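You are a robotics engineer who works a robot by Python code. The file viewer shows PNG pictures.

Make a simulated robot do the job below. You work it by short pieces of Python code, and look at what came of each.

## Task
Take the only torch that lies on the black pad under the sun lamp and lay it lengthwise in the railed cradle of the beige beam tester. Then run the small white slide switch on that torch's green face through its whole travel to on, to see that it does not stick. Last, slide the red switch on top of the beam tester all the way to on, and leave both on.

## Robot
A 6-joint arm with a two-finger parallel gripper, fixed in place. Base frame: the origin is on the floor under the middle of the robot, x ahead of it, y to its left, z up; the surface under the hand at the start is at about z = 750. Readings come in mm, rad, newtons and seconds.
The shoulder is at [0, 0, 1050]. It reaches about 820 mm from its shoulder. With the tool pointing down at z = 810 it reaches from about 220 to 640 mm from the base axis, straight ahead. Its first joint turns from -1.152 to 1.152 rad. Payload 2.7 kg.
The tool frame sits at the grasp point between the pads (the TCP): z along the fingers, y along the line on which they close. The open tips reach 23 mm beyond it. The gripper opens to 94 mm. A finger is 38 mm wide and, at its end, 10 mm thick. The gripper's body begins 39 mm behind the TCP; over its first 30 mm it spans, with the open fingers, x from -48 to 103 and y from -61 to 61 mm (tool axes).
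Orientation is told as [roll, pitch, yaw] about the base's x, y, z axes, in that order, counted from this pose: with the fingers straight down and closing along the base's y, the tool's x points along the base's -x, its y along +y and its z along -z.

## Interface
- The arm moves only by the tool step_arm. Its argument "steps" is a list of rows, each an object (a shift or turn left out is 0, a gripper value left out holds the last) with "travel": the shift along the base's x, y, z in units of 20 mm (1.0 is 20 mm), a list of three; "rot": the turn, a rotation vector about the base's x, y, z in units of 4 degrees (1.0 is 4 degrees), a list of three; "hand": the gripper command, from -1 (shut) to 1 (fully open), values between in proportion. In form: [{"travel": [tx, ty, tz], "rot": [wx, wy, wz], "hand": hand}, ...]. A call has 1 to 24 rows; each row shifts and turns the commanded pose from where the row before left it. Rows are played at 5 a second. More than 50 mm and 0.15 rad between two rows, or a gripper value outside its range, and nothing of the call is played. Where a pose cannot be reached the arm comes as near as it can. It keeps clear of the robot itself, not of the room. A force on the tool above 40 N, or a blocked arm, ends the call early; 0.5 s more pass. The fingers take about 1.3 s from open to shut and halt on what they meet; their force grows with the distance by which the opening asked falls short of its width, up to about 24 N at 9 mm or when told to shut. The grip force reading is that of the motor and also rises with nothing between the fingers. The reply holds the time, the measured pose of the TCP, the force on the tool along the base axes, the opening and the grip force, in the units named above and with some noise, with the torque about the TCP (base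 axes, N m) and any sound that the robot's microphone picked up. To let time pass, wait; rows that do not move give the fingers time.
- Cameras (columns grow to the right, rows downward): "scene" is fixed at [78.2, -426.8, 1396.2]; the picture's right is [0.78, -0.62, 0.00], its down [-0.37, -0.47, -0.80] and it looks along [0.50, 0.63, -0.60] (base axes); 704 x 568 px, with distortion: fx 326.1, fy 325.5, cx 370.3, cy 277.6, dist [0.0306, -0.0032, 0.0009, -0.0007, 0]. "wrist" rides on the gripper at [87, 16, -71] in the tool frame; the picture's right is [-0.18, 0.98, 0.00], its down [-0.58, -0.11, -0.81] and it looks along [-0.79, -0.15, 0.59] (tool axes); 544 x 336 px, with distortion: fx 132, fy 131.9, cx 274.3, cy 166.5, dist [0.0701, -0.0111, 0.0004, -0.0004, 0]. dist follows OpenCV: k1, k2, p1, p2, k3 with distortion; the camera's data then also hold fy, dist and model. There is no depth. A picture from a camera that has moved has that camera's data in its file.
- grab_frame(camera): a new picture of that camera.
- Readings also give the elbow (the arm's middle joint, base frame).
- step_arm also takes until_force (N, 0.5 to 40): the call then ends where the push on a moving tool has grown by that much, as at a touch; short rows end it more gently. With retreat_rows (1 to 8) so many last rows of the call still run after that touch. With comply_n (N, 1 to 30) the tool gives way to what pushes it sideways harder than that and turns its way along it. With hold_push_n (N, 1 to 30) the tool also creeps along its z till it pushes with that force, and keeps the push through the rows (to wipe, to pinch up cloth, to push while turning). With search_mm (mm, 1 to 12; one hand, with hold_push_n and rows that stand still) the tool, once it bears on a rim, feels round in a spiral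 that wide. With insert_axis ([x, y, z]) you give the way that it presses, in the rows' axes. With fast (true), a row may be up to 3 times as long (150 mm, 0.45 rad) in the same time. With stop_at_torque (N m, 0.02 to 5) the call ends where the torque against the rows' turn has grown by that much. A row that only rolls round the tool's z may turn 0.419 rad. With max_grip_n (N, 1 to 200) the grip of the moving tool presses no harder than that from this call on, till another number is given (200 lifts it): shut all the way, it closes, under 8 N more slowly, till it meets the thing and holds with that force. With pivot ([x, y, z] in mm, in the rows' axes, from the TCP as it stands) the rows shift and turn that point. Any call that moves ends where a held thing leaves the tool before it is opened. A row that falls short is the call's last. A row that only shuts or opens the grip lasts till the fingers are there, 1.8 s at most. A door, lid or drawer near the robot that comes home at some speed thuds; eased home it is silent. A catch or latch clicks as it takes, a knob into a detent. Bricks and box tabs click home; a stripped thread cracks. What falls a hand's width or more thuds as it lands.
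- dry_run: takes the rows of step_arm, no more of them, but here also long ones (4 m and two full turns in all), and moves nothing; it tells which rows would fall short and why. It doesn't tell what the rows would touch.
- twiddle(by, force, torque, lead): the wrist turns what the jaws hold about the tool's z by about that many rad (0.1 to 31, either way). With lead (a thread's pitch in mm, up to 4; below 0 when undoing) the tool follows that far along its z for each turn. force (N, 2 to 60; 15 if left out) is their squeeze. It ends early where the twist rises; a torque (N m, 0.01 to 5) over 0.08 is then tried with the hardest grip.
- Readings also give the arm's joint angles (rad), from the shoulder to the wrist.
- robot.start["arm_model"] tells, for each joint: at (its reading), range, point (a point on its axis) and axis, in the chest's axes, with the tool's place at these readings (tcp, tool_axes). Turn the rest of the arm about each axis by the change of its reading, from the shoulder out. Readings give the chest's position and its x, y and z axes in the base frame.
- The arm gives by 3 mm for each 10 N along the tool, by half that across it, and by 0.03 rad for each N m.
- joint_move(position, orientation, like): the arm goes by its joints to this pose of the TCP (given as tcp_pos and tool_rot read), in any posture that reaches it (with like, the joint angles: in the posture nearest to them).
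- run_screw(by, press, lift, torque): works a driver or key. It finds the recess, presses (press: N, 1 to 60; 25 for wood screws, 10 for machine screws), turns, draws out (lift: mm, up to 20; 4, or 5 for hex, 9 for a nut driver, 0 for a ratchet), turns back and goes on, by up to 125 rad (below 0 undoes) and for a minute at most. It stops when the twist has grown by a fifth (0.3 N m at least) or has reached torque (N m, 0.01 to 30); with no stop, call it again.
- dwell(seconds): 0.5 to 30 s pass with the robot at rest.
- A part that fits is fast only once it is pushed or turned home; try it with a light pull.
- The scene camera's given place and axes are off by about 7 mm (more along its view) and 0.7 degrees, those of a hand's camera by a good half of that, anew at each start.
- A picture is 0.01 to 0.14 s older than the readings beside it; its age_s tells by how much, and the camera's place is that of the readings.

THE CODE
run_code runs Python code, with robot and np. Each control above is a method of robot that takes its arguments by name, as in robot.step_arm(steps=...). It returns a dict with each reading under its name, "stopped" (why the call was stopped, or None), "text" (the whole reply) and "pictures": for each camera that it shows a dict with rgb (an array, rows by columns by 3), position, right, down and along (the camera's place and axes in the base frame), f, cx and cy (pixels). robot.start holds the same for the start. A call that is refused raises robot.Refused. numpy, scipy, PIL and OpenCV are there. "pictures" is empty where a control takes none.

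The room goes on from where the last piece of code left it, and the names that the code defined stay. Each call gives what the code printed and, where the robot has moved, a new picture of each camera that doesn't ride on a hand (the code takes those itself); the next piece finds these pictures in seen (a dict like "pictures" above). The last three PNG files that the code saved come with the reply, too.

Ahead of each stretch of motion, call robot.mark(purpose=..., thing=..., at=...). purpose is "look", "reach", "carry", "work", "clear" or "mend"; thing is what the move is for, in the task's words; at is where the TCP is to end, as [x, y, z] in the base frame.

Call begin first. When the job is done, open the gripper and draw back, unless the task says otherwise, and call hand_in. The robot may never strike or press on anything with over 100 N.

Request:
begin()

```text
The code runs in /workdir/runs/start0.
clock: 0.0
tcp_pos: [282.2, 354.9, 1084.5]
tool_rot: [0.0, -0.001, 0.001]
contact_force: [0.1, 0.3, -0.5]
ft_torque: [0.05, 0.01, -0.02]
gripper_width: 93.9
finger_force: 0.1
joint angles: [-1.007, 0.363, 0.0, 1.555, 0.0, 1.223, 1.007]
elbow: [72.4, 120.1, 1338.6]
chest position: [-0.2, -0.5, 1050.2]
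chest axes: [[1.0, -0.0002, 0.0], [0.0002, 1.0, 0.0], [0.0, 0.0, 1.0]]
at 0 s; pictures: scene
```

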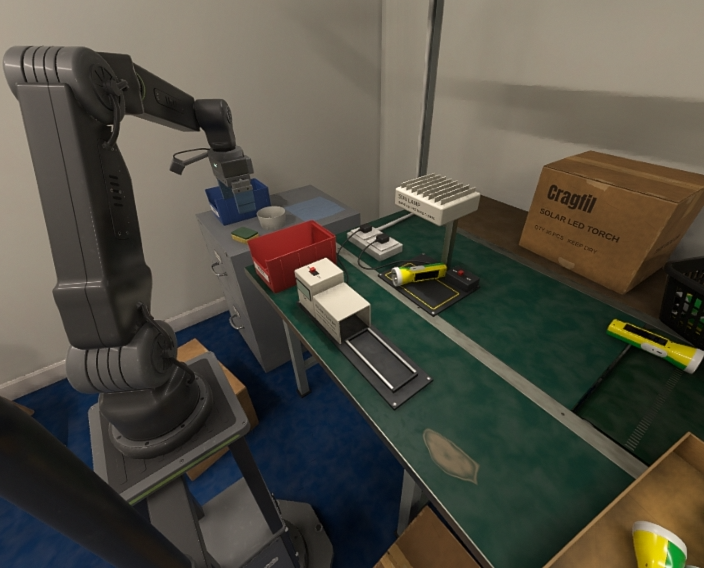

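```python
from PIL import Image
import cv2
print(robot.start.keys())
print(robot.start['text'])
print(robot.start['arm_model'])
s=robot.grab_frame(camera='scene'); w=robot.grab_frame(camera='wrist')
S=s['pictures']['scene']; W=w['pictures']['wrist']
for P in (S,W): print({k:v for k,v in P.items() if k!='rgb'})
def crop(P,box,k,name):
    im=Image.fromarray(P['rgb']).crop(box); im=im.resize((im.width*k,im.height*k),Image.BICUBIC); im.save(name)
crop(S,(280,160,500,420),5,'a.png')
crop(W,(0,0,544,336),2,'b.png')
crop(S,(370,230,490,320),10,'c.png')
```

```text
dict_keys(['stopped', 'text', 'clock', 'tcp_pos', 'tool_rot', 'contact_force', 'ft_torque', 'gripper_width', 'finger_force', 'joint angles', 'elbow', 'chest position', 'chest axes', 'pictures', 'arm_model'])
clock: 0.0
tcp_pos: [282.2, 354.9, 1084.5]
tool_rot: [0.0, -0.001, 0.001]
contact_force: [0.1, 0.3, -0.5]
ft_torque: [0.05, 0.01, -0.02]
gripper_width: 93.9
finger_force: 0.1
joint angles: [-1.007, 0.363, 0.0, 1.555, 0.0, 1.223, 1.007]
elbow: [72.4, 120.1, 1338.6]
chest position: [-0.2, -0.5, 1050.2]
chest axes: [[1.0, -0.0002, 0.0], [0.0002, 1.0, 0.0], [0.0, 0.0, 1.0]]
{'at': [-1.00723, 0.36355, 0.0, 1.55474, 0.0, 1.22313, 1.0074], 'range': [[-1.11701, 1.11701], [-1.46608, 2.05949], [0.0, 0.0], [0.03491, 2.56563], [-2.86234, 2.86234], [-2.00713, 2.00713], [-3.00197, 3.00197]], 'point': [[0.0, 0.0, -117.0], [0.0, 0.0, 0.0], [18.2, 28.9, 89.7], [74.9, 118.5, 289.0], [131.5, 208.0, 280.7], [281.8, 355.0, 206.6], [281.9, 355.0, 141.6]], 'axis': [[0.0, 0.0, -1.0], [-0.8453, 0.5342, 0.0], [0.0, 0.0, 0.0], [-0.8453, 0.5342, 0.0], [0.5023, 0.7948, -0.3406], [-0.8453, 0.5342, 0.0], [0.0, 0.0, -1.0]], 'slides': [False, False, False, False, False, False, False], 'tcp': [281.9, 355.0, 34.6], 'tool_axes': [[-1.0, 0.0002, 0.0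], [0.0002, 1.0, 0.0], [0.0, 0.0, -1.0]]}
{'position': array([  78.2, -426.8, 1396.2]), 'right': array([ 0.7818, -0.6236,  0.    ]), 'down': array([-0.3735, -0.4682, -0.8008]), 'along': array([ 0.4993,  0.626 , -0.599 ]), 'f': 326.1, 'cx': 370.3, 'cy': 277.6, 'fy': 325.5, 'dist': array([ 0.0306, -0.0032,  0.0009, -0.0007,  0.    ]), 'model': 'radial', 'age_s': 0.042}
{'position': array([ 194.8,  371.6, 1156.4]), 'right': array([0.1847, 0.9828, 0.0017]), 'down': array([ 0.5818, -0.1108,  0.8057]), 'along': array([ 0.7921, -0.1479, -0.5923]), 'f': 132.0, 'cx': 274.3, 'cy': 166.5, 'fy': 131.9, 'dist': array([ 0.0701, -0.0111,  0.0004, -0.0004,  0.    ]), 'model': 'radial', 'age_s': 0.041}
at 0 s; pictures: a.png, b.png, c.png
```

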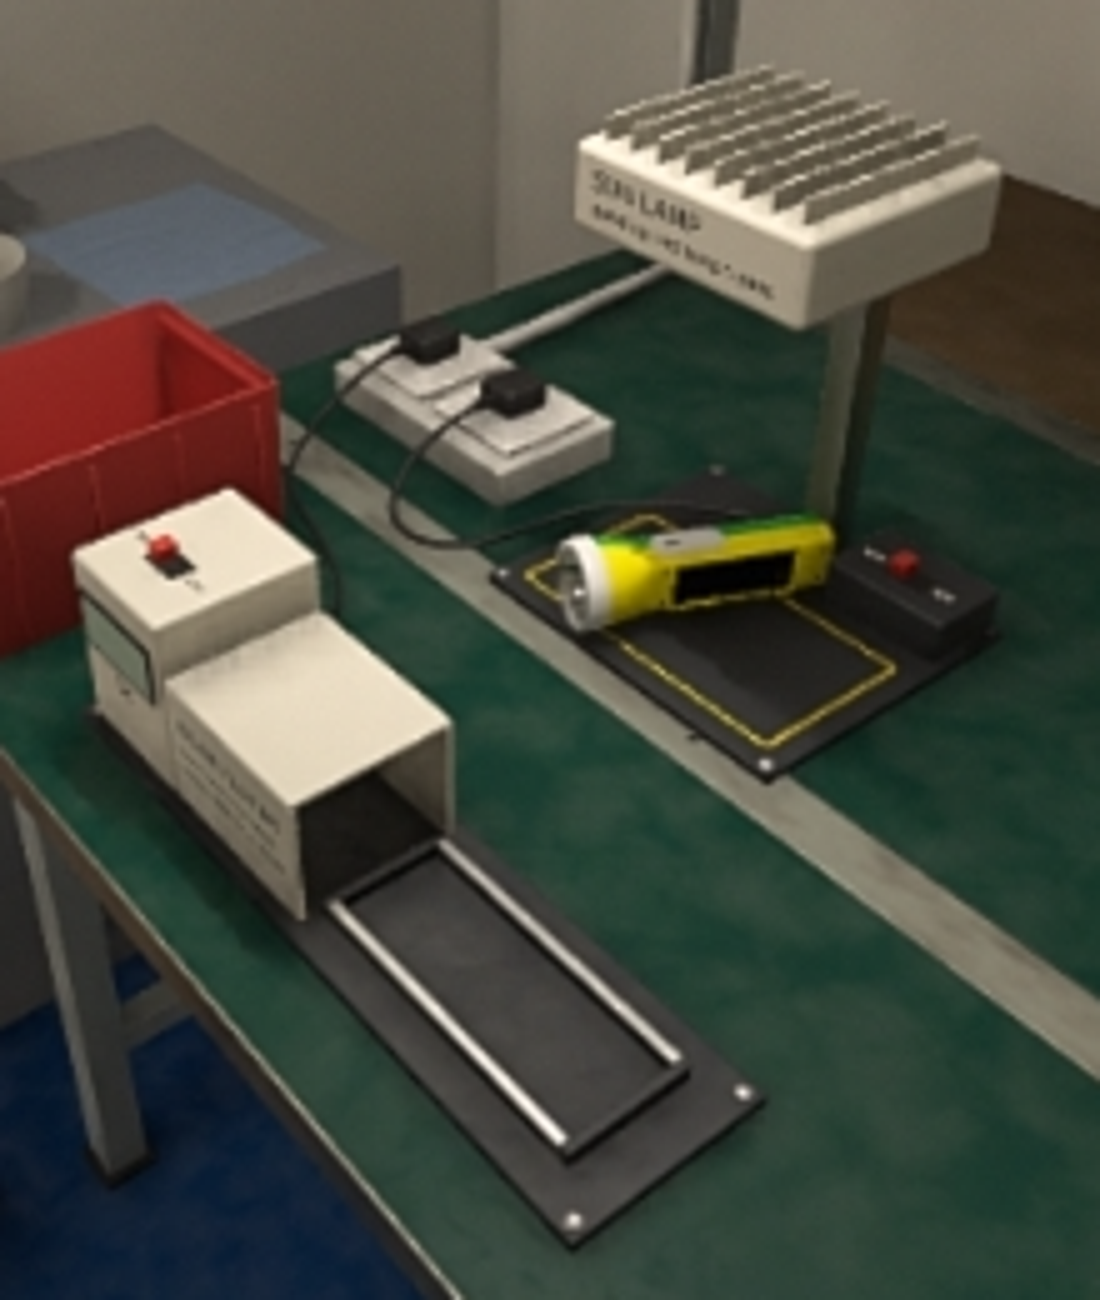

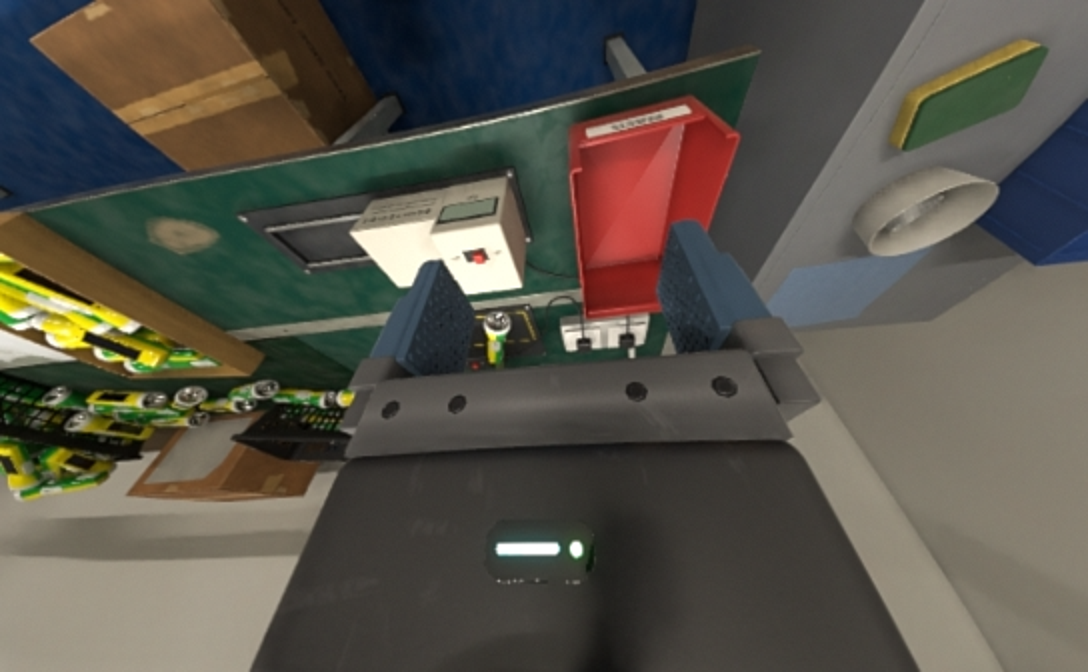

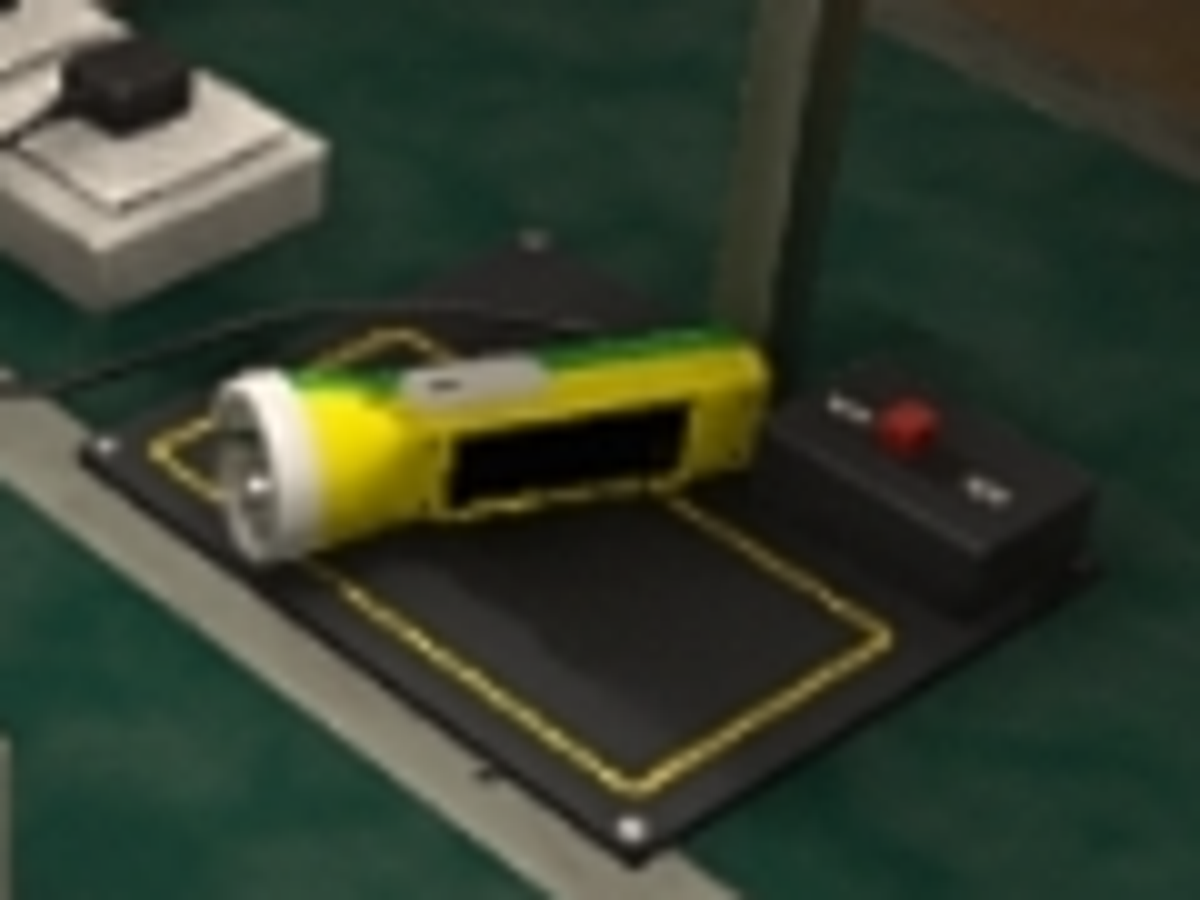

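```python
def avg(cam,n=8):
    fr=[robot.grab_frame(camera=cam)['pictures'][cam] for _ in range(n)]
    P=dict(fr[-1]); P['rgb']=np.clip(np.mean([f['rgb'].astype(float) for f in fr],0),0,255).round().astype(np.uint8)
    for k in ('position','right','down','along'): P[k]=np.mean([f[k] for f in fr],0)
    return P
S0=avg('scene'); W0=avg('wrist')
def crop(P,box,k,name,g=1.0):
    a=(255*(P['rgb']/255.)**g).astype(np.uint8)
    im=Image.fromarray(a).crop(box); im=im.resize((im.width*k,im.height*k),Image.LANCZOS); im.save(name)
crop(S0,(594,300,704,390),10,'a.png')
crop(W0,(0,110,190,260),6,'b.png')
crop(W0,(110,70,330,200),6,'c.png')
print(robot.grab_frame(camera='scene')['text'])
```

```text
taken
at 0 s; pictures: a.png, b.png, c.png
```

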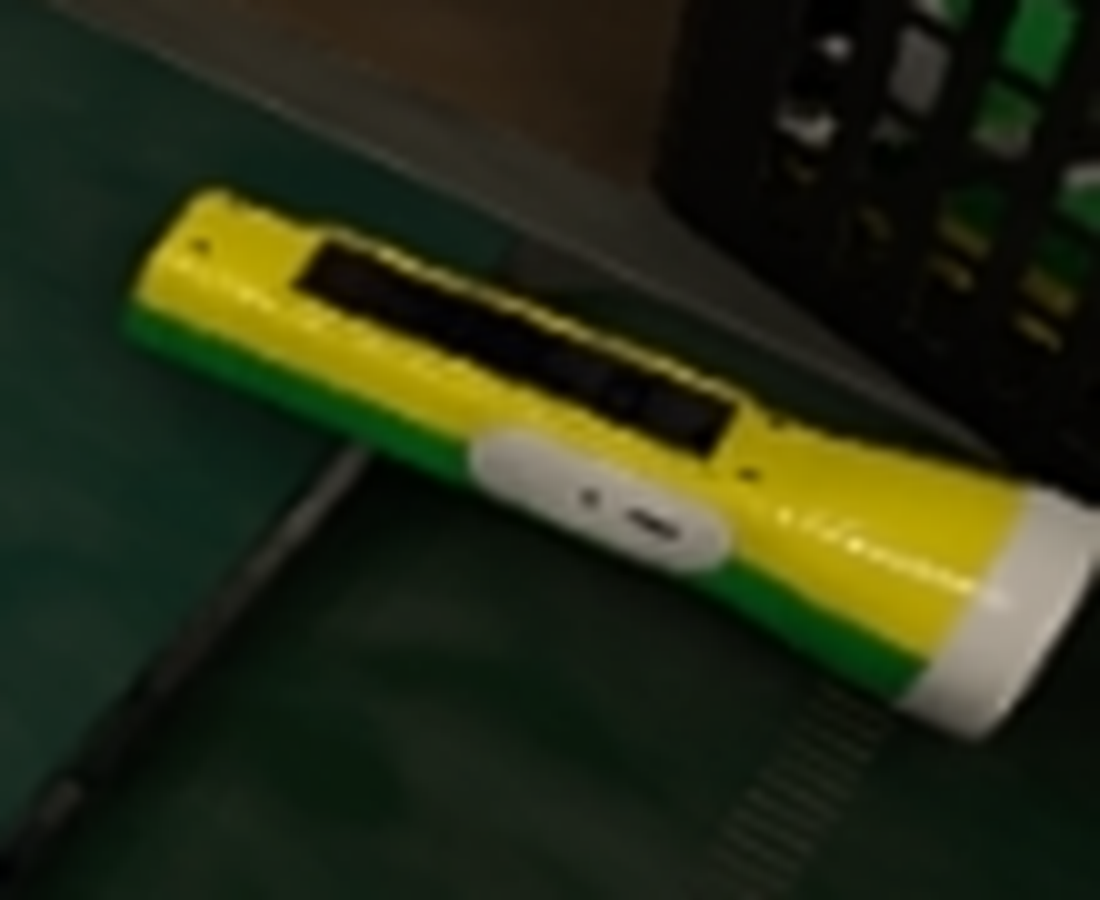

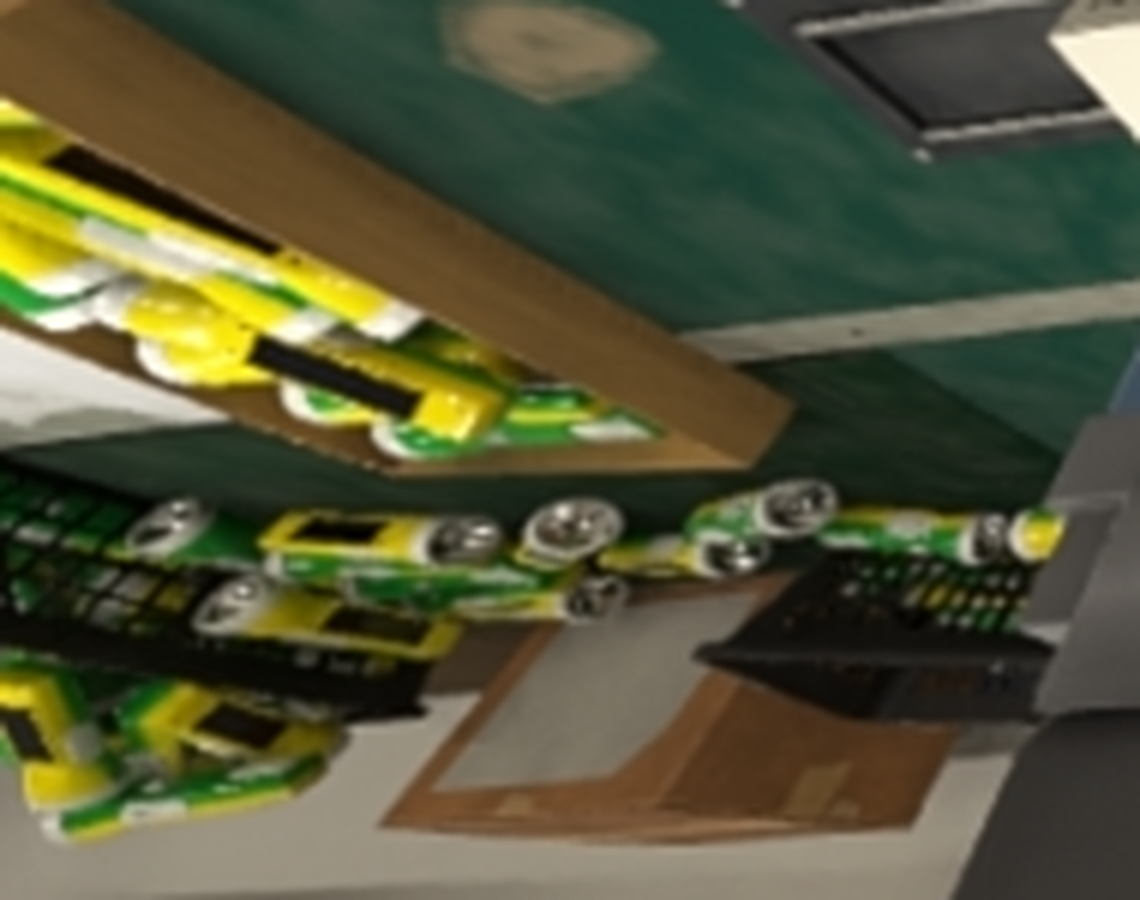

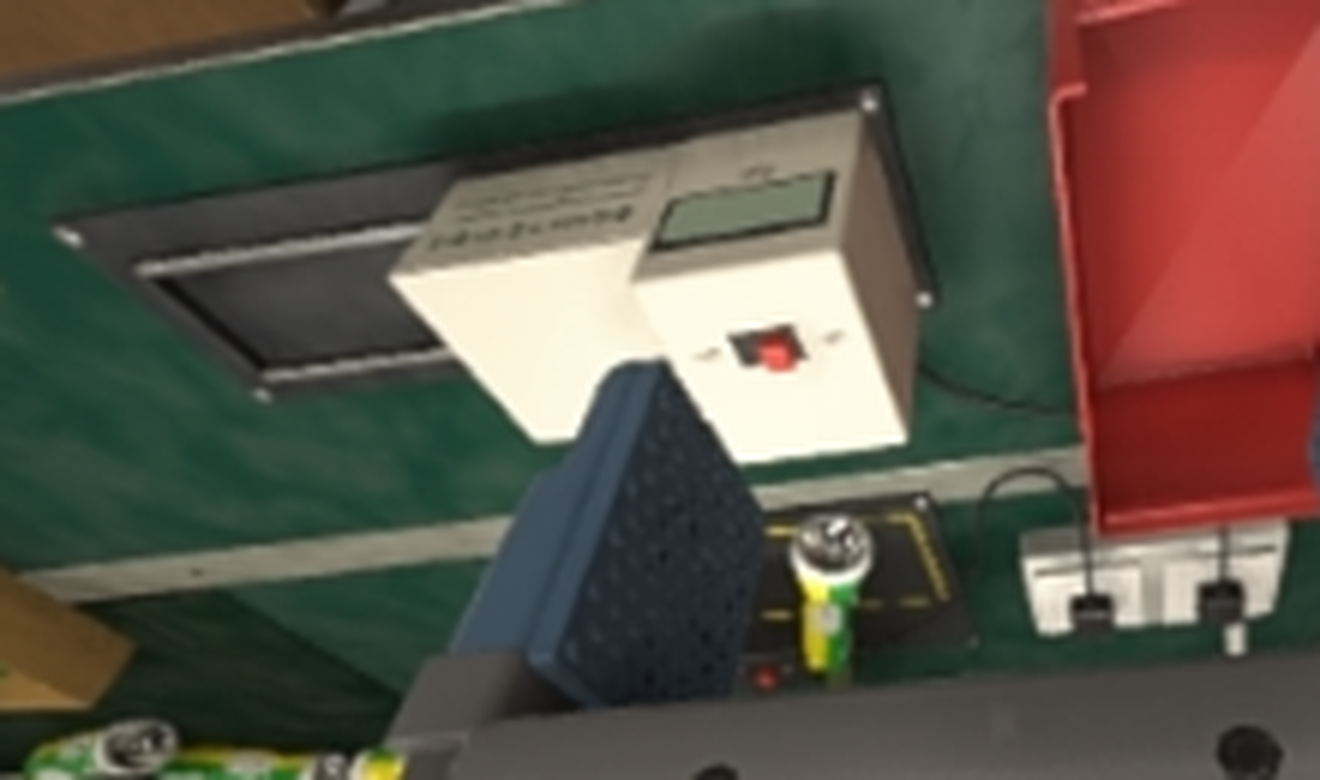

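```python
np.set_printoptions(precision=1,suppress=True)
def Kd(P): return np.array([[P['f'],0,P['cx']],[0,P['fy'],P['cy']],[0,0,1.]]),np.array(P['dist'],float)
def Rm(P):
    M=np.array([P['right'],P['down'],P['along']],float).T
    U,_,V=np.linalg.svd(M); return U@V
def ray(P,uv):
    K,d=Kd(P); n=cv2.undistortPointsIter(np.array([[uv]],float),K,d,None,None,(3,100,1e-9))[0,0]
    v=Rm(P)@np.array([n[0],n[1],1]); return np.array(P['position'],float),v/np.linalg.norm(v)
def onz(P,uv,z):
    o,v=ray(P,uv); return o+v*(z-o[2])/v[2]
def proj(P,X):
    X=np.atleast_2d(np.array(X,float)); K,d=Kd(P); c=(X-P['position'])@Rm(P)
    return cv2.projectPoints(c,np.zeros(3),np.zeros(3),K,d)[0][:,0]
def tri(*obs):
    A=np.zeros((3,3));b=np.zeros(3);rs=[ray(P,uv) for P,uv in obs]
    for o,v in rs:
        M=np.eye(3)-np.outer(v,v);A+=M;b+=M@o
    X=np.linalg.solve(A,b); return X,[round(float(np.linalg.norm(np.cross(X-o,v))),1) for o,v in rs]
def cp(x,y,box,k): return (box[0]+(x+.5)/k-.5, box[1]+(y+.5)/k-.5)
sa=lambda x,y:cp(x,y,(280,160),5); sc=lambda x,y:cp(x,y,(370,230),10); wc=lambda x,y:cp(x,y,(110,70),6)
pairs={'screw near -y':(sa(573,1220),wc(69,236)),'screw far -y':(sa(743,1091),wc(262,394)),
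'hood near':(sa(297,806),wc(391,276)),'hood far':(sa(450,718),wc(538,443)),
'box near -y':(sa(155,630),wc(636,283)),'box near +y':(sa(75,553),wc(838,251)),'box far +y':(sa(230,488),wc(906,440)),
'red':(sa(162,544),wc(777,355)),'pad screw near +y':(sc(105,445),wc(921,503)),'pad screw far +y':(sc(535,239),wc(972,640)),
'lamp red':(sc(908,420),wc(766,678)),'lens':(sc(245,470),wc(832,541)),'port':(sc(475,380),wc(826,617))}
for k,(a,b) in pairs.items(): print(k,tri((S0,a),(W0,b)))
for k,uv in {'pad near -y':sc(632,828),'pad far -y':sc(1085,568),'pad near +y':sc(105,445),'far +y':sc(535,239)}.items(): print(k,onz(S0,uv,756))
crop(S0,(380,165,490,235),10,'a.png')
crop(S0,(285,250,385,350),11,'b.png')
crop(S0,(380,245,460,300),14,'c.png',0.8)
```

```text
screw near -y (array([ 360.8, -144. ,  752.1]), [9.4, 9.4])
screw far -y (array([ 466. , -145.3,  752.4]), [9.4, 9.4])
hood near (array([367.3,  69.1, 831.2]), [10.0, 10.0])
hood far (array([465.5,  69.7, 834.1]), [8.4, 8.4])
box near -y (array([366.9, 194.1, 864.9]), [8.3, 8.3])
box near +y (array([366.8, 280.5, 866.2]), [8.3, 8.3])
box far +y (array([469. , 280. , 866.8]), [8.1, 8.1])
red (array([401.4, 242. , 877.7]), [8.4, 8.4])
pad screw near +y (array([643.4, 236.9, 749.3]), [9.1, 9.1])
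pad screw far +y (array([847.6, 235.6, 749. ]), [9.3, 9.3])
lamp red (array([810.9,  45.2, 791.3]), [9.5, 9.5])
lens (array([642.7, 168.6, 778.3]), [9.7, 9.7])
port (array([714.3, 139.9, 797.2]), [9.3, 9.3])
pad near -y [648.    0.6 756. ]
pad far -y [849.1  -5.7 756. ]
pad near +y [649.6 237.5 756. ]
far +y [853.5 237.6 756. ]
at 0 s; pictures: a.png, b.png, c.png
```

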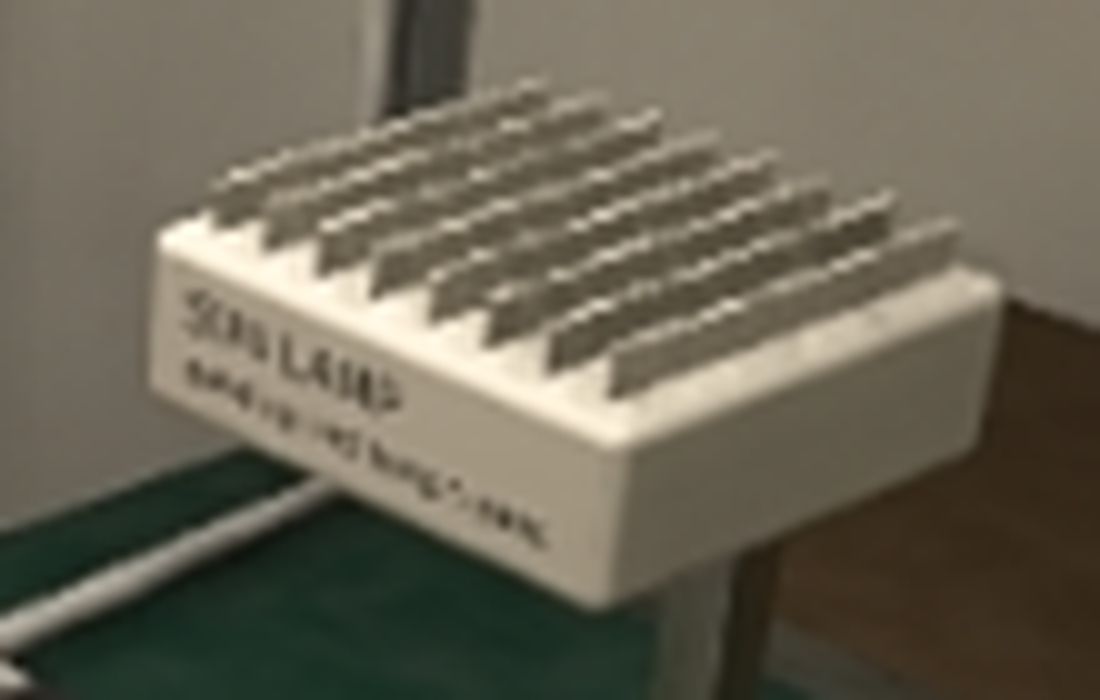

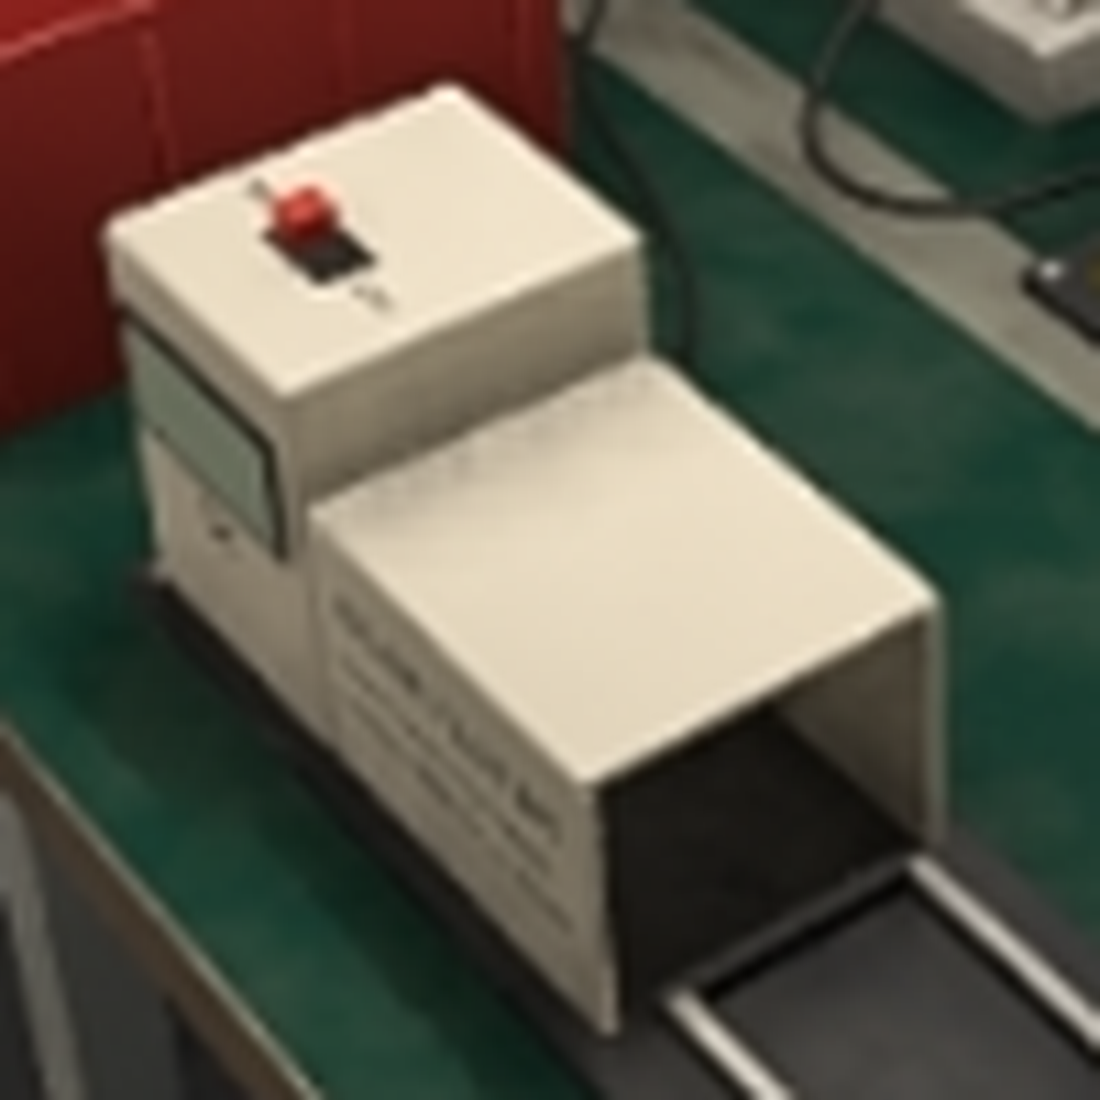

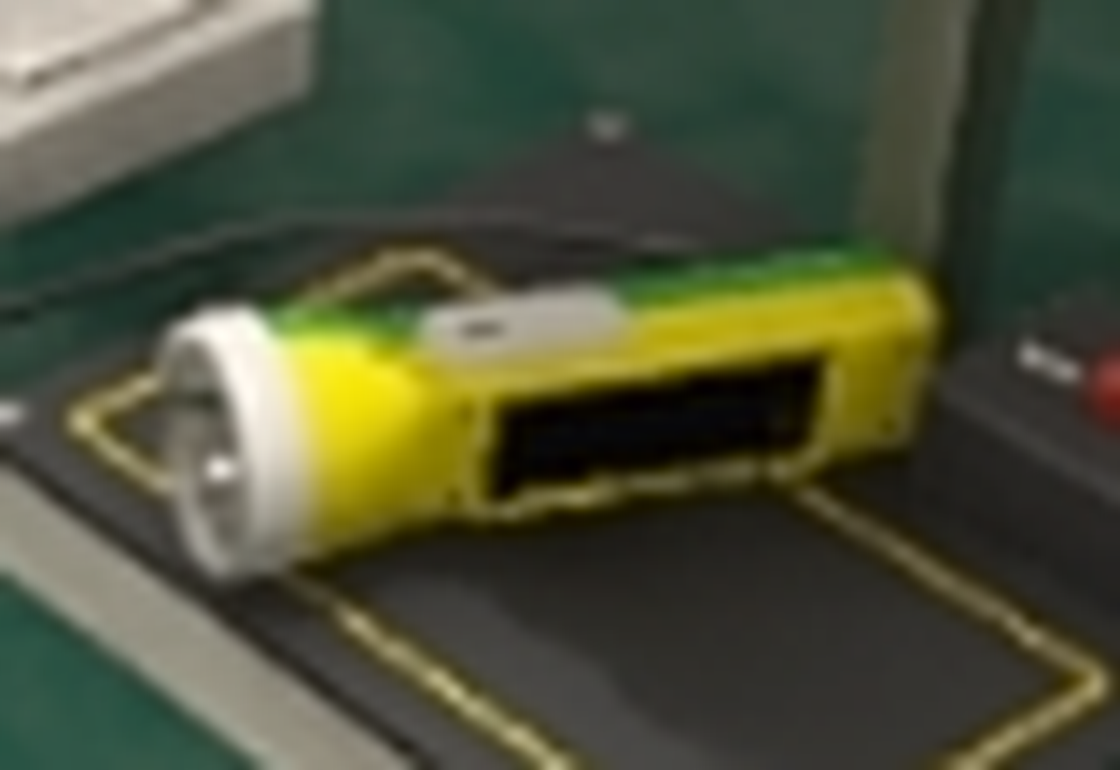

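```python
from scipy.spatial.transform import Rotation as Ro
from PIL import ImageDraw
R0=np.diag([-1.,1,-1])
def Rtool(rpy): return Ro.from_euler('xyz',rpy).as_matrix()@R0
def over(P,box,k,name,segs=(),pts=(),g=1.0):
    a=(255*(P['rgb']/255.)**g).astype(np.uint8)
    im=Image.fromarray(a).crop(box); im=im.resize((im.width*k,im.height*k),Image.LANCZOS); d=ImageDraw.Draw(im)
    f=lambda X:[tuple((u-np.array(box[:2])+.5)*k-.5) for u in proj(P,X)]
    for s_ in segs:
        s_=np.array(s_,float); X=np.concatenate([np.linspace(s_[i],s_[i+1],8) for i in range(len(s_)-1)]); d.line(f(X),fill=(255,0,255),width=1)
    for p in pts:
        u=f(p)[0]; d.ellipse([u[0]-3,u[1]-3,u[0]+3,u[1]+3],outline=(0,255,255))
    im.save(name)
def boxsegs(lo,hi,R=np.eye(3),t=np.zeros(3)):
    out=[]
    for ax in range(3):
        o=[i for i in range(3) if i!=ax]
        for a in (lo,hi):
            for b in (lo,hi):
                p=np.zeros(3);q=np.zeros(3);p[o[0]]=q[o[0]]=a[o[0]];p[o[1]]=q[o[1]]=b[o[1]];p[ax]=lo[ax];q[ax]=hi[ax]
                out.append([R@p+t,R@q+t])
    return out
p0=np.array(robot.start['tcp_pos']); Rs=Rtool(robot.start['tool_rot'])
over(S0,(160,90,280,230),8,'a.png',g=0.6)
over(S0,(160,90,280,230),8,'b.png',boxsegs((-48,-61,-69),(103,61,-39),Rs,p0)+boxsegs((-19,-57,-39),(19,-47,23),Rs,p0)+boxsegs((-19,47,-39),(19,57,23),Rs,p0),[p0,W0['position']],g=0.6)
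la=lambda x,y:cp(x,y,(380,165),10)
for z in (960,980,1000,1020):
    print(z,[onz(S0,la(*u),z) for u in ((158,235),(617,445),(1002,288))], 'bottom',[onz(S0,la(*u),z) for u in ((152,388),(598,610),(975,447))])
```

```text
960 [array([840. , 386.6, 960. ]), array([835.5, 169.9, 960. ]), array([1030.6,  171.5,  960. ])] bottom [array([751.7, 291.7, 960. ]), array([748.9, 100. , 960. ]), array([920.2,  99.7, 960. ])]
980 [array([805.1, 349.3, 980. ]), array([800.8, 142.5, 980. ]), array([986.9, 144. , 980. ])] bottom [array([720.8, 258.7, 980. ]), array([718.1,  75.9, 980. ]), array([881.6,  75.5, 980. ])]
1000 [array([ 770.1,  312. , 1000. ]), array([ 766.1,  115.2, 1000. ]), array([ 943.3,  116.6, 1000. ])] bottom [array([ 689.9,  225.8, 1000. ]), array([ 687.4,   51.7, 1000. ]), array([ 843. ,   51.4, 1000. ])]
1020 [array([ 735.2,  274.7, 1020. ]), array([ 731.4,   87.8, 1020. ]), array([ 899.6,   89.2, 1020. ])] bottom [array([ 659. ,  192.8, 1020. ]), array([ 656.6,   27.6, 1020. ]), array([ 804.4,   27.3, 1020. ])]
at 0 s; pictures: a.png, b.png
```

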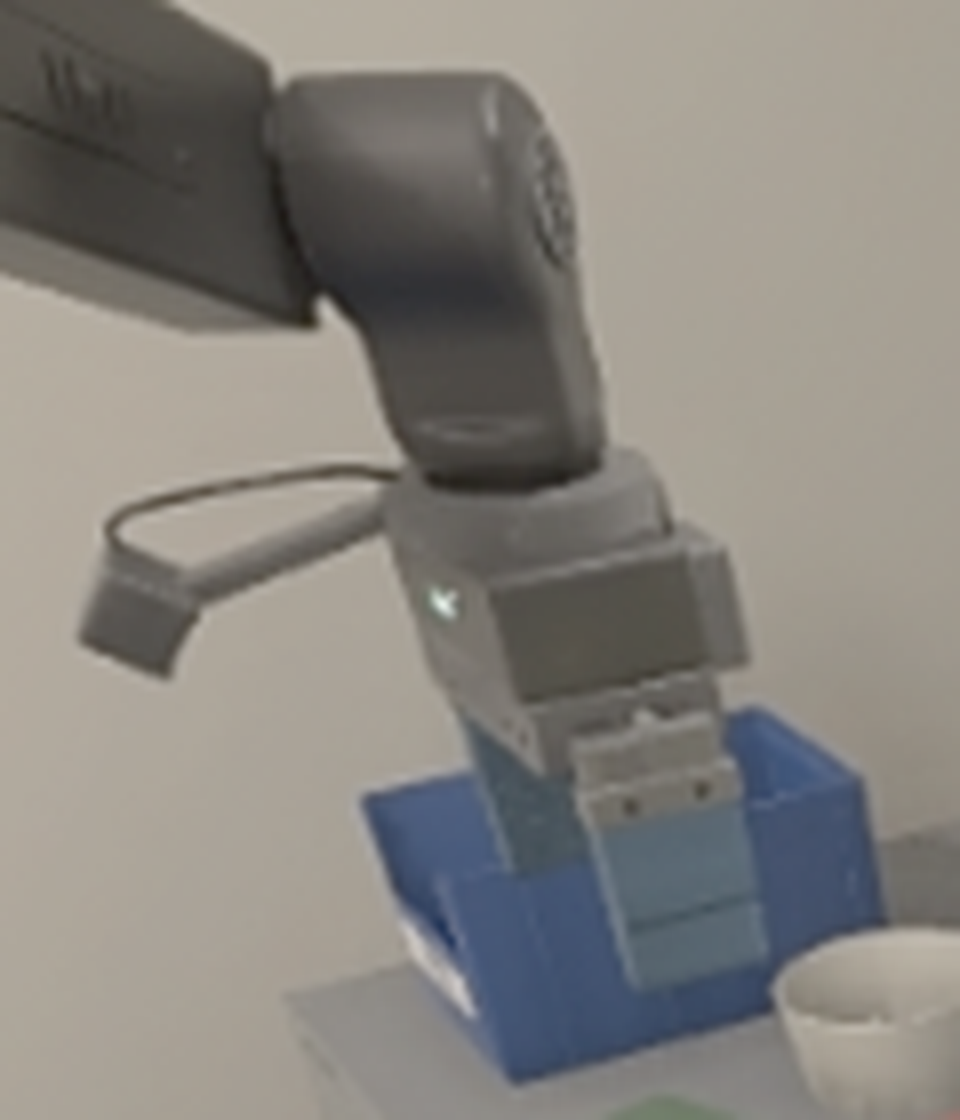

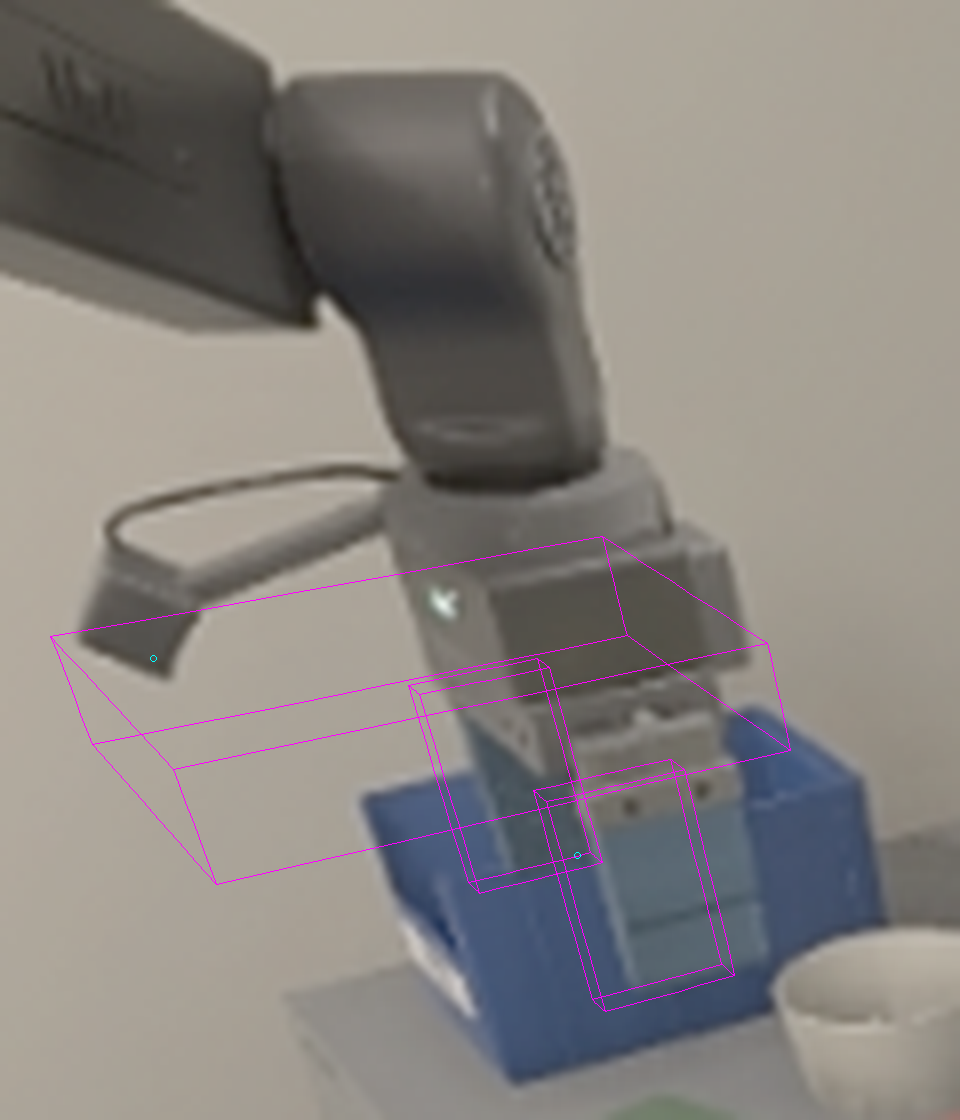

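```python
def fing(R,p,w=94):
    h=w/2
    return boxsegs((-19,-h-10,-23),(19,-h,23),R,p)+boxsegs((-19,h,-23),(19,h+10,23),R,p)
over(W0,(165,100,295,230),8,'a.png',fing(Rs,p0),g=0.7)
over(W0,(300,100,430,230),8,'b.png',fing(Rs,p0),g=0.7)
print(Rs.T@(W0['position']-p0)); 
with np.printoptions(precision=4): print(Rs.T@Rm(W0))
print(w.keys())
```

```text
[ 87.3  16.8 -72. ]
[[-0.1857 -0.5825 -0.7913]
 [ 0.9826 -0.1114 -0.1487]
 [-0.0015 -0.8052  0.5931]]
dict_keys(['stopped', 'text', 'taken', 'pictures'])
at 0 s; pictures: a.png, b.png
```

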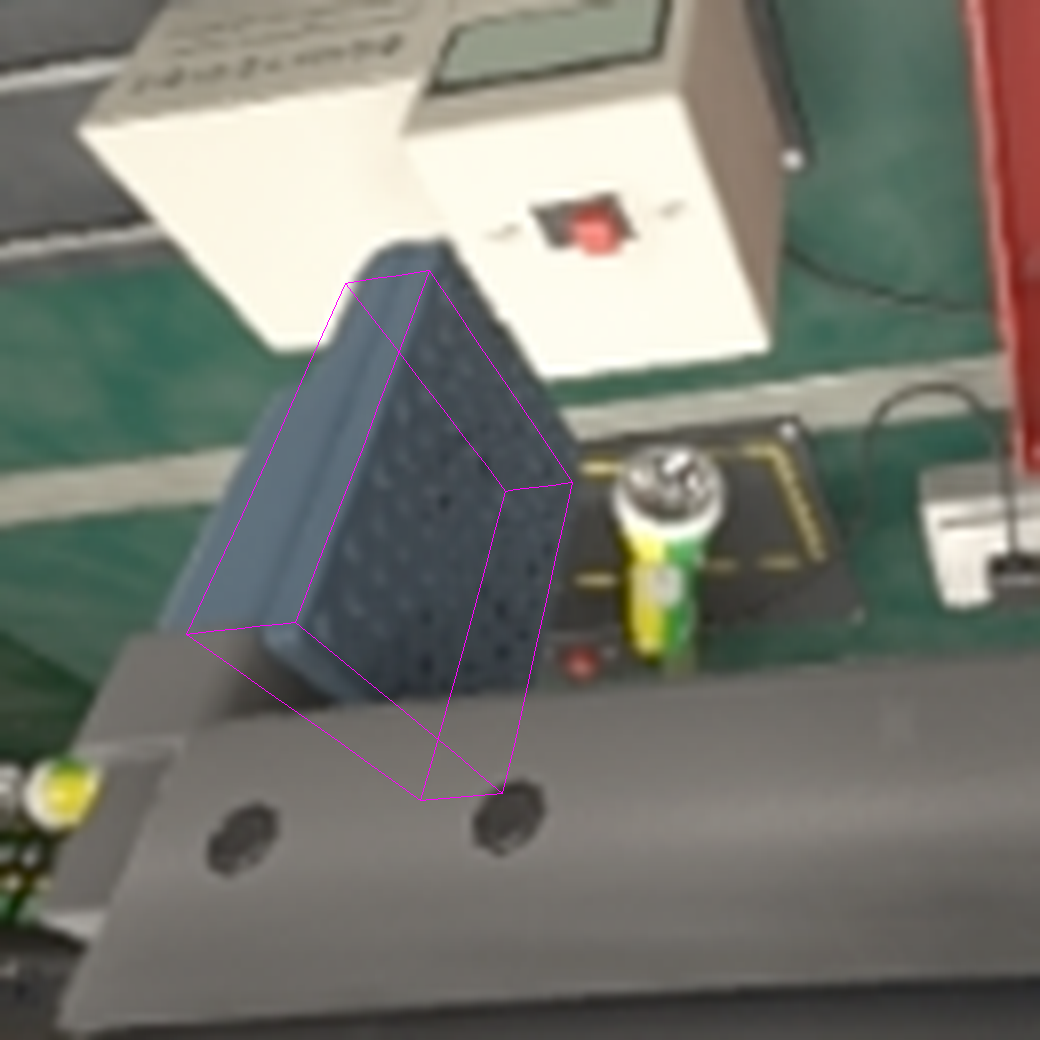

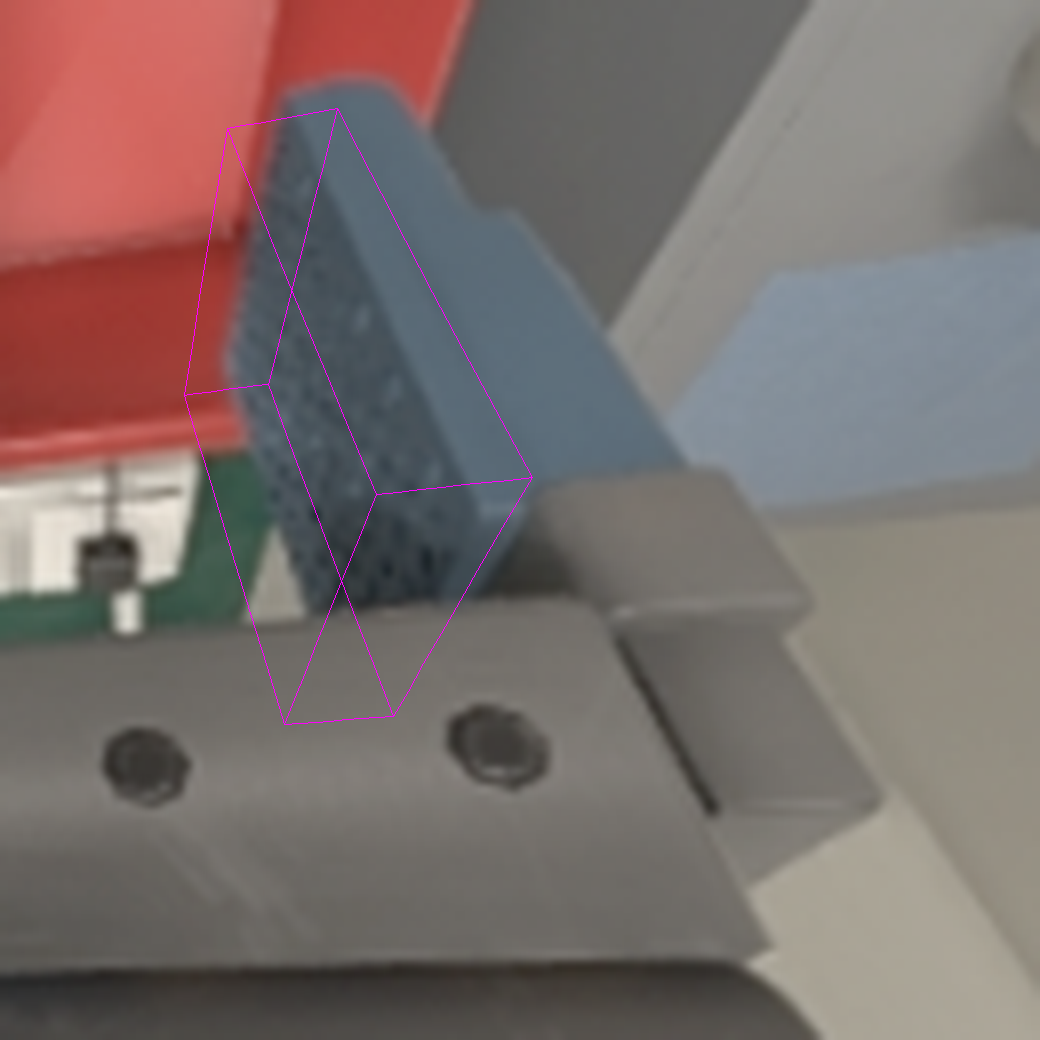

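```python
from scipy.optimize import least_squares
S0['cam']='s';W0['cam']='w'
def corr(P,x):
    d=x[:6] if P['cam']=='s' else x[6:12]
    R=Rm(P); Q=dict(P); Q['position']=P['position']+R@d[3:]; R2=R@Ro.from_rotvec(d[:3]).as_matrix()
    Q['right'],Q['down'],Q['along']=R2.T; return Q
OBS={k:[(S0,a),(W0,b)] for k,(a,b) in pairs.items() if k not in('lens','port')}
wa=lambda x,y:cp(x,y,(165,100),8); wb=lambda x,y:cp(x,y,(300,100),8); sh=lambda x,y:cp(x,y,(160,90),8)
# hand pose as the camera data has it
pc0=np.array([281.9,355.0,1084.6]); Rc0=R0.copy()
T=lambda q:Rc0@np.array(q,float)+pc0
KN=[(W0,wa(441,238),T((19,-47,23))),(W0,wa(583,450),T((-19,-47,23))),(W0,wb(282,92),T((19,47,23))),(W0,wb(226,362),T((-19,47,23))),
    (W0,wa(296,630),T((19,-47,-23))),(W0,wb(478,512),T((19,47,-23))),
    (S0,sh(636,990),T((19,-57,23))),(S0,sh(768,953),T((-19,-57,23))),(S0,sh(514,874),T((19,47,23)))]
EXTRA=[]
def BA(verbose=True):
    names=list(OBS); X0=np.concatenate([np.zeros(12)]+[tri(*OBS[n])[0] for n in names])
    def res(x):
        r=[x[0:3]/0.008,x[3:6]/np.array([5,5,8]),x[6:9]/0.005,x[9:12]/np.array([3,3,5])]; cache={}
        def C(P):
            if id(P) not in cache: cache[id(P)]=corr(P,x)
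            return cache[id(P)]
        pts={n:x[12+3*i:15+3*i] for i,n in enumerate(names)}
        for n in names:
            for P,uv in OBS[n]: r.append((proj(C(P),pts[n])[0]-uv)/0.4)
        for P,uv,X in KN: r.append((proj(C(P),X)[0]-uv)/0.6)
        for f in EXTRA: r.append(np.atleast_1d(f(pts)))
        return np.concatenate(r)
    o=least_squares(res,X0,x_scale=np.r_[[.01]*3,[5]*3,[.01]*3,[5]*3,[5]*(len(X0)-12)],loss='soft_l1'); x=o.x
    pts={n:x[12+3*i:15+3*i] for i,n in enumerate(names)}
    if verbose:
        with np.printoptions(precision=2): print('scene',np.degrees(x[:3]),x[3:6],'wrist',np.degrees(x[6:9]),x[9:12],'cost',o.cost)
        for n in names: print(n,pts[n],[round(float(np.linalg.norm(proj(corr(P,x),pts[n])[0]-uv)),1) for P,uv in OBS[n]])
        print([tuple(np.round(proj(corr(P,x),X)[0]-uv,1).tolist()) for P,uv,X in KN])
    return x[:12],pts
CX,PT=BA()
Sc=corr(S0,CX);Wc=corr(W0,CX)
for k,uv in {'pad near -y':sc(632,828),'pad far -y':sc(1085,568),'pad near +y':sc(105,445),'far +y':sc(535,239)}.items(): print(k,onz(Sc,uv,756))
for z in (990,1000,1010,1040,1050):
    print(z,[onz(Sc,la(*u),z) for u in ((158,235),(617,445),(1002,288))], 'bottom',[onz(Sc,la(*u),z) for u in ((152,388),(598,610),(975,447))])
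```

```text
scene [-0.15 -0.35 -0.07] [-3.63  4.33 -1.59] wrist [-0.77  0.07 -0.1 ] [-3.28 -0.64  5.52] cost 20.68142360868248
screw near -y [ 360.3 -143.6  752. ] [0.0, 0.1]
screw far -y [ 464.6 -144.1  753.4] [0.0, 0.0]
hood near [364.9  69.2 832. ] [0.4, 0.5]
hood far [461.7  70.8 835.8] [0.1, 0.1]
box near -y [363.2 193.7 866.3] [0.2, 0.1]
box near +y [362.1 278.5 868.7] [0.2, 0.1]
box far +y [461.8 278.  870.6] [0.0, 0.0]
red [396.2 241.  880.1] [0.0, 0.0]
pad screw near +y [634.3 235.2 755.6] [0.0, 0.1]
pad screw far +y [834.  233.9 757.1] [0.0, 0.0]
lamp red [801.8  46.9 796.8] [0.0, 0.1]
[(-0.8, 1.0), (0.0, 2.4), (1.3, 0.2), (0.4, 2.2), (0.0, -1.3), (-0.4, -3.2), (0.2, 0.1), (-0.2, 0.2), (-0.2, -0.1)]
pad near -y [633.6  -0.4 756. ]
pad far -y [832.3  -6.1 756. ]
pad near +y [633.8 234.6 756. ]
far +y [835.2 235.  756. ]
990 [array([767. , 323.5, 990. ]), array([764.2, 124.5, 990. ]), array([942., 126., 990.])] bottom [array([686.9, 236.4, 990. ]), array([685.5,  60.3, 990. ]), array([841.8,  60.1, 990. ])]
1000 [array([ 749.8,  304.9, 1000. ]), array([ 747.1,  110.8, 1000. ]), array([ 920.4,  112.3, 1000. ])] bottom [array([ 671.7,  219.9, 1000. ]), array([ 670.3,   48.2, 1000. ]), array([ 822.8,   48. , 1000. ])]
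1010 [array([ 732.6,  286.3, 1010. ]), array([ 730. ,   97.1, 1010. ]), array([ 898.9,   98.6, 1010. ])] bottom [array([ 656.5,  203.5, 1010. ]), array([ 655.1,   36.1, 1010. ]), array([ 803.7,   35.9, 1010. ])]
1040 [array([ 681. ,  230.5, 1040. ]), array([ 678.6,   56.1, 1040. ]), array([ 834.3,   57.4, 1040. ])] bottom [array([ 610.8,  154.1, 1040. ]), array([ 609.6,   -0.2, 1040. ]), array([ 746.6,   -0.3, 1040. ])]
1050 [array([ 663.9,  211.9, 1050. ]), array([ 661.5,   42.4, 1050. ]), array([ 812.8,   43.7, 1050. ])] bottom [array([ 595.6,  137.7, 1050. ]), array([ 594.4,  -12.3, 1050. ]), array([ 727.5,  -12.4, 1050. ])]
at 0 s; pictures: none, as the robot has not moved
```

```python
AM=robot.start['arm_model']; JI=[0,1,3,4,5,6]
def FK(q,frames=False):
    R=np.eye(3);t=np.array([0,0,1050.]);F=[]
    for i in range(7):
        a=np.array(AM['axis'][i],float);p=np.array(AM['point'][i],float)
        if np.linalg.norm(a)>0:
            Ri=Ro.from_rotvec(a/np.linalg.norm(a)*(q[i]-AM['at'][i])).as_matrix()
            t=t+R@(p-Ri@p);R=R@Ri
        F.append(R@p+t)
    out=(R@np.array(AM['tcp'])+t, R@np.array(AM['tool_axes']).T)
    return out+(F,) if frames else out
LO=np.array([AM['range'][i][0] for i in JI]);HI=np.array([AM['range'][i][1] for i in JI])
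def IK(p,R,q0):
    def full(x): q=np.zeros(7);q[JI]=x;return q
    def f(x):
        a,b=FK(full(x)); return np.r_[a-p,200*Ro.from_matrix(b@R.T).as_rotvec()]
    o=least_squares(f,np.clip(np.array(q0)[JI],LO+1e-4,HI-1e-4),bounds=(LO,HI),max_nfev=60)
    return full(o.x),float(np.linalg.norm(o.fun))
s2=lambda x,y:cp(x,y,(380,245),14)
print('lens',tri((Sc,s2(208,455)),(Wc,wa(668,486))))
print('port',tri((Sc,s2(522,320)),(Wc,wa(665,583))))
for z in (778,782,786): print('lens',onz(Sc,s2(208,455),z))
for z in (794,798,802): print('tail top seam',onz(Sc,s2(893,266),z),onz(Wc,wa(664,655),z),'port',onz(Sc,s2(522,320),z+4))
for k,u in {'near+y':sa(332,905),'far+y':sa(442,842),'near-y':sa(566,1143),'far-y':sa(681,1063)}.items(): print(k,onz(Sc,u,764))
print(tri((Sc,sa(566,1143)),(Wc,wc(140,269))),tri((Sc,sa(681,1063)),(Wc,wc(262,377))))
def Rgrasp(yaw,th,flip=True):
    d=np.array([np.cos(yaw),np.sin(yaw),0]); z=d*np.sin(th)-np.array([0,0,np.cos(th)]); x=d*np.cos(th)+np.array([0,0,np.sin(th)])
    if not flip: x=-x
    return np.array([x,np.cross(z,x),z]).T
yaw=np.radians(-22); d=np.array([np.cos(yaw),np.sin(yaw),0]); L=np.array([633,168,0.])
for s_ in (60,80,100,120):
    for th in (20,25,30,35,40,45,50,55):
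        p=L+s_*d+[0,0,798]; q,e=IK(p,Rgrasp(yaw,np.radians(th)),[-.35,1.3,0,.5,-1,.7,-2])
        if e<0.5:
            with np.printoptions(precision=2): print(s_,th,q,round(e,1))
```

```text
lens (array([635.6, 166.7, 783.7]), [0.9, 0.9])
port (array([706.2, 142. , 801.9]), [0.3, 0.3])
lens [639.6 171.4 778. ]
lens [635.9 167.6 782. ]
lens [632.3 163.7 786. ]
tail top seam [797.5 112.1 794. ] [804.  105.2 794. ] port [710.8 146.  798. ]
tail top seam [792.7 108.5 798. ] [797.3 108.1 798. ] port [706.5 142.2 802. ]
tail top seam [787.8 104.9 802. ] [790.5 111.  802. ] port [702.2 138.3 806. ]
near+y [375.5  59.1 764. ]
far+y [446.7  59.2 764. ]
near-y [ 377.1 -119.2  764. ]
far-y [ 446.8 -120.5  764. ]
(array([ 378. , -117.9,  761. ]), [0.5, 0.5]) (array([ 447.2, -120. ,  763. ]), [0.2, 0.2])
60 30 [-0.35  1.53  0.    0.47 -0.49  0.8  -2.12] 0.0
60 35 [-0.36  1.45  0.    0.68 -0.69  0.65 -1.92] 0.0
60 40 [-0.36  1.41  0.    0.82 -0.94  0.56 -1.67] 0.0
60 45 [-0.35  1.39  0.    0.92 -1.23  0.53 -1.4 ] 0.0
60 50 [-0.34  1.38  0.    0.98 -1.49  0.53 -1.15] 0.0
60 55 [-0.33  1.39  0.    1.01 -1.7   0.57 -0.96] 0.0
80 40 [-0.34  1.53  0.    0.56 -0.79  0.65 -1.87] 0.0
80 45 [-0.34  1.48  0.    0.72 -1.06  0.56 -1.6 ] 0.0
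80 50 [-0.33  1.46  0.    0.81 -1.34  0.54 -1.33] 0.0
80 55 [-0.32  1.45  0.    0.87 -1.59  0.56 -1.1 ] 0.0
100 50 [-0.32  1.59  0.    0.53 -1.12  0.59 -1.59] 0.0
100 55 [-0.31  1.56  0.    0.65 -1.41  0.56 -1.31] 0.0
at 0 s; pictures: none, as the robot has not moved
```

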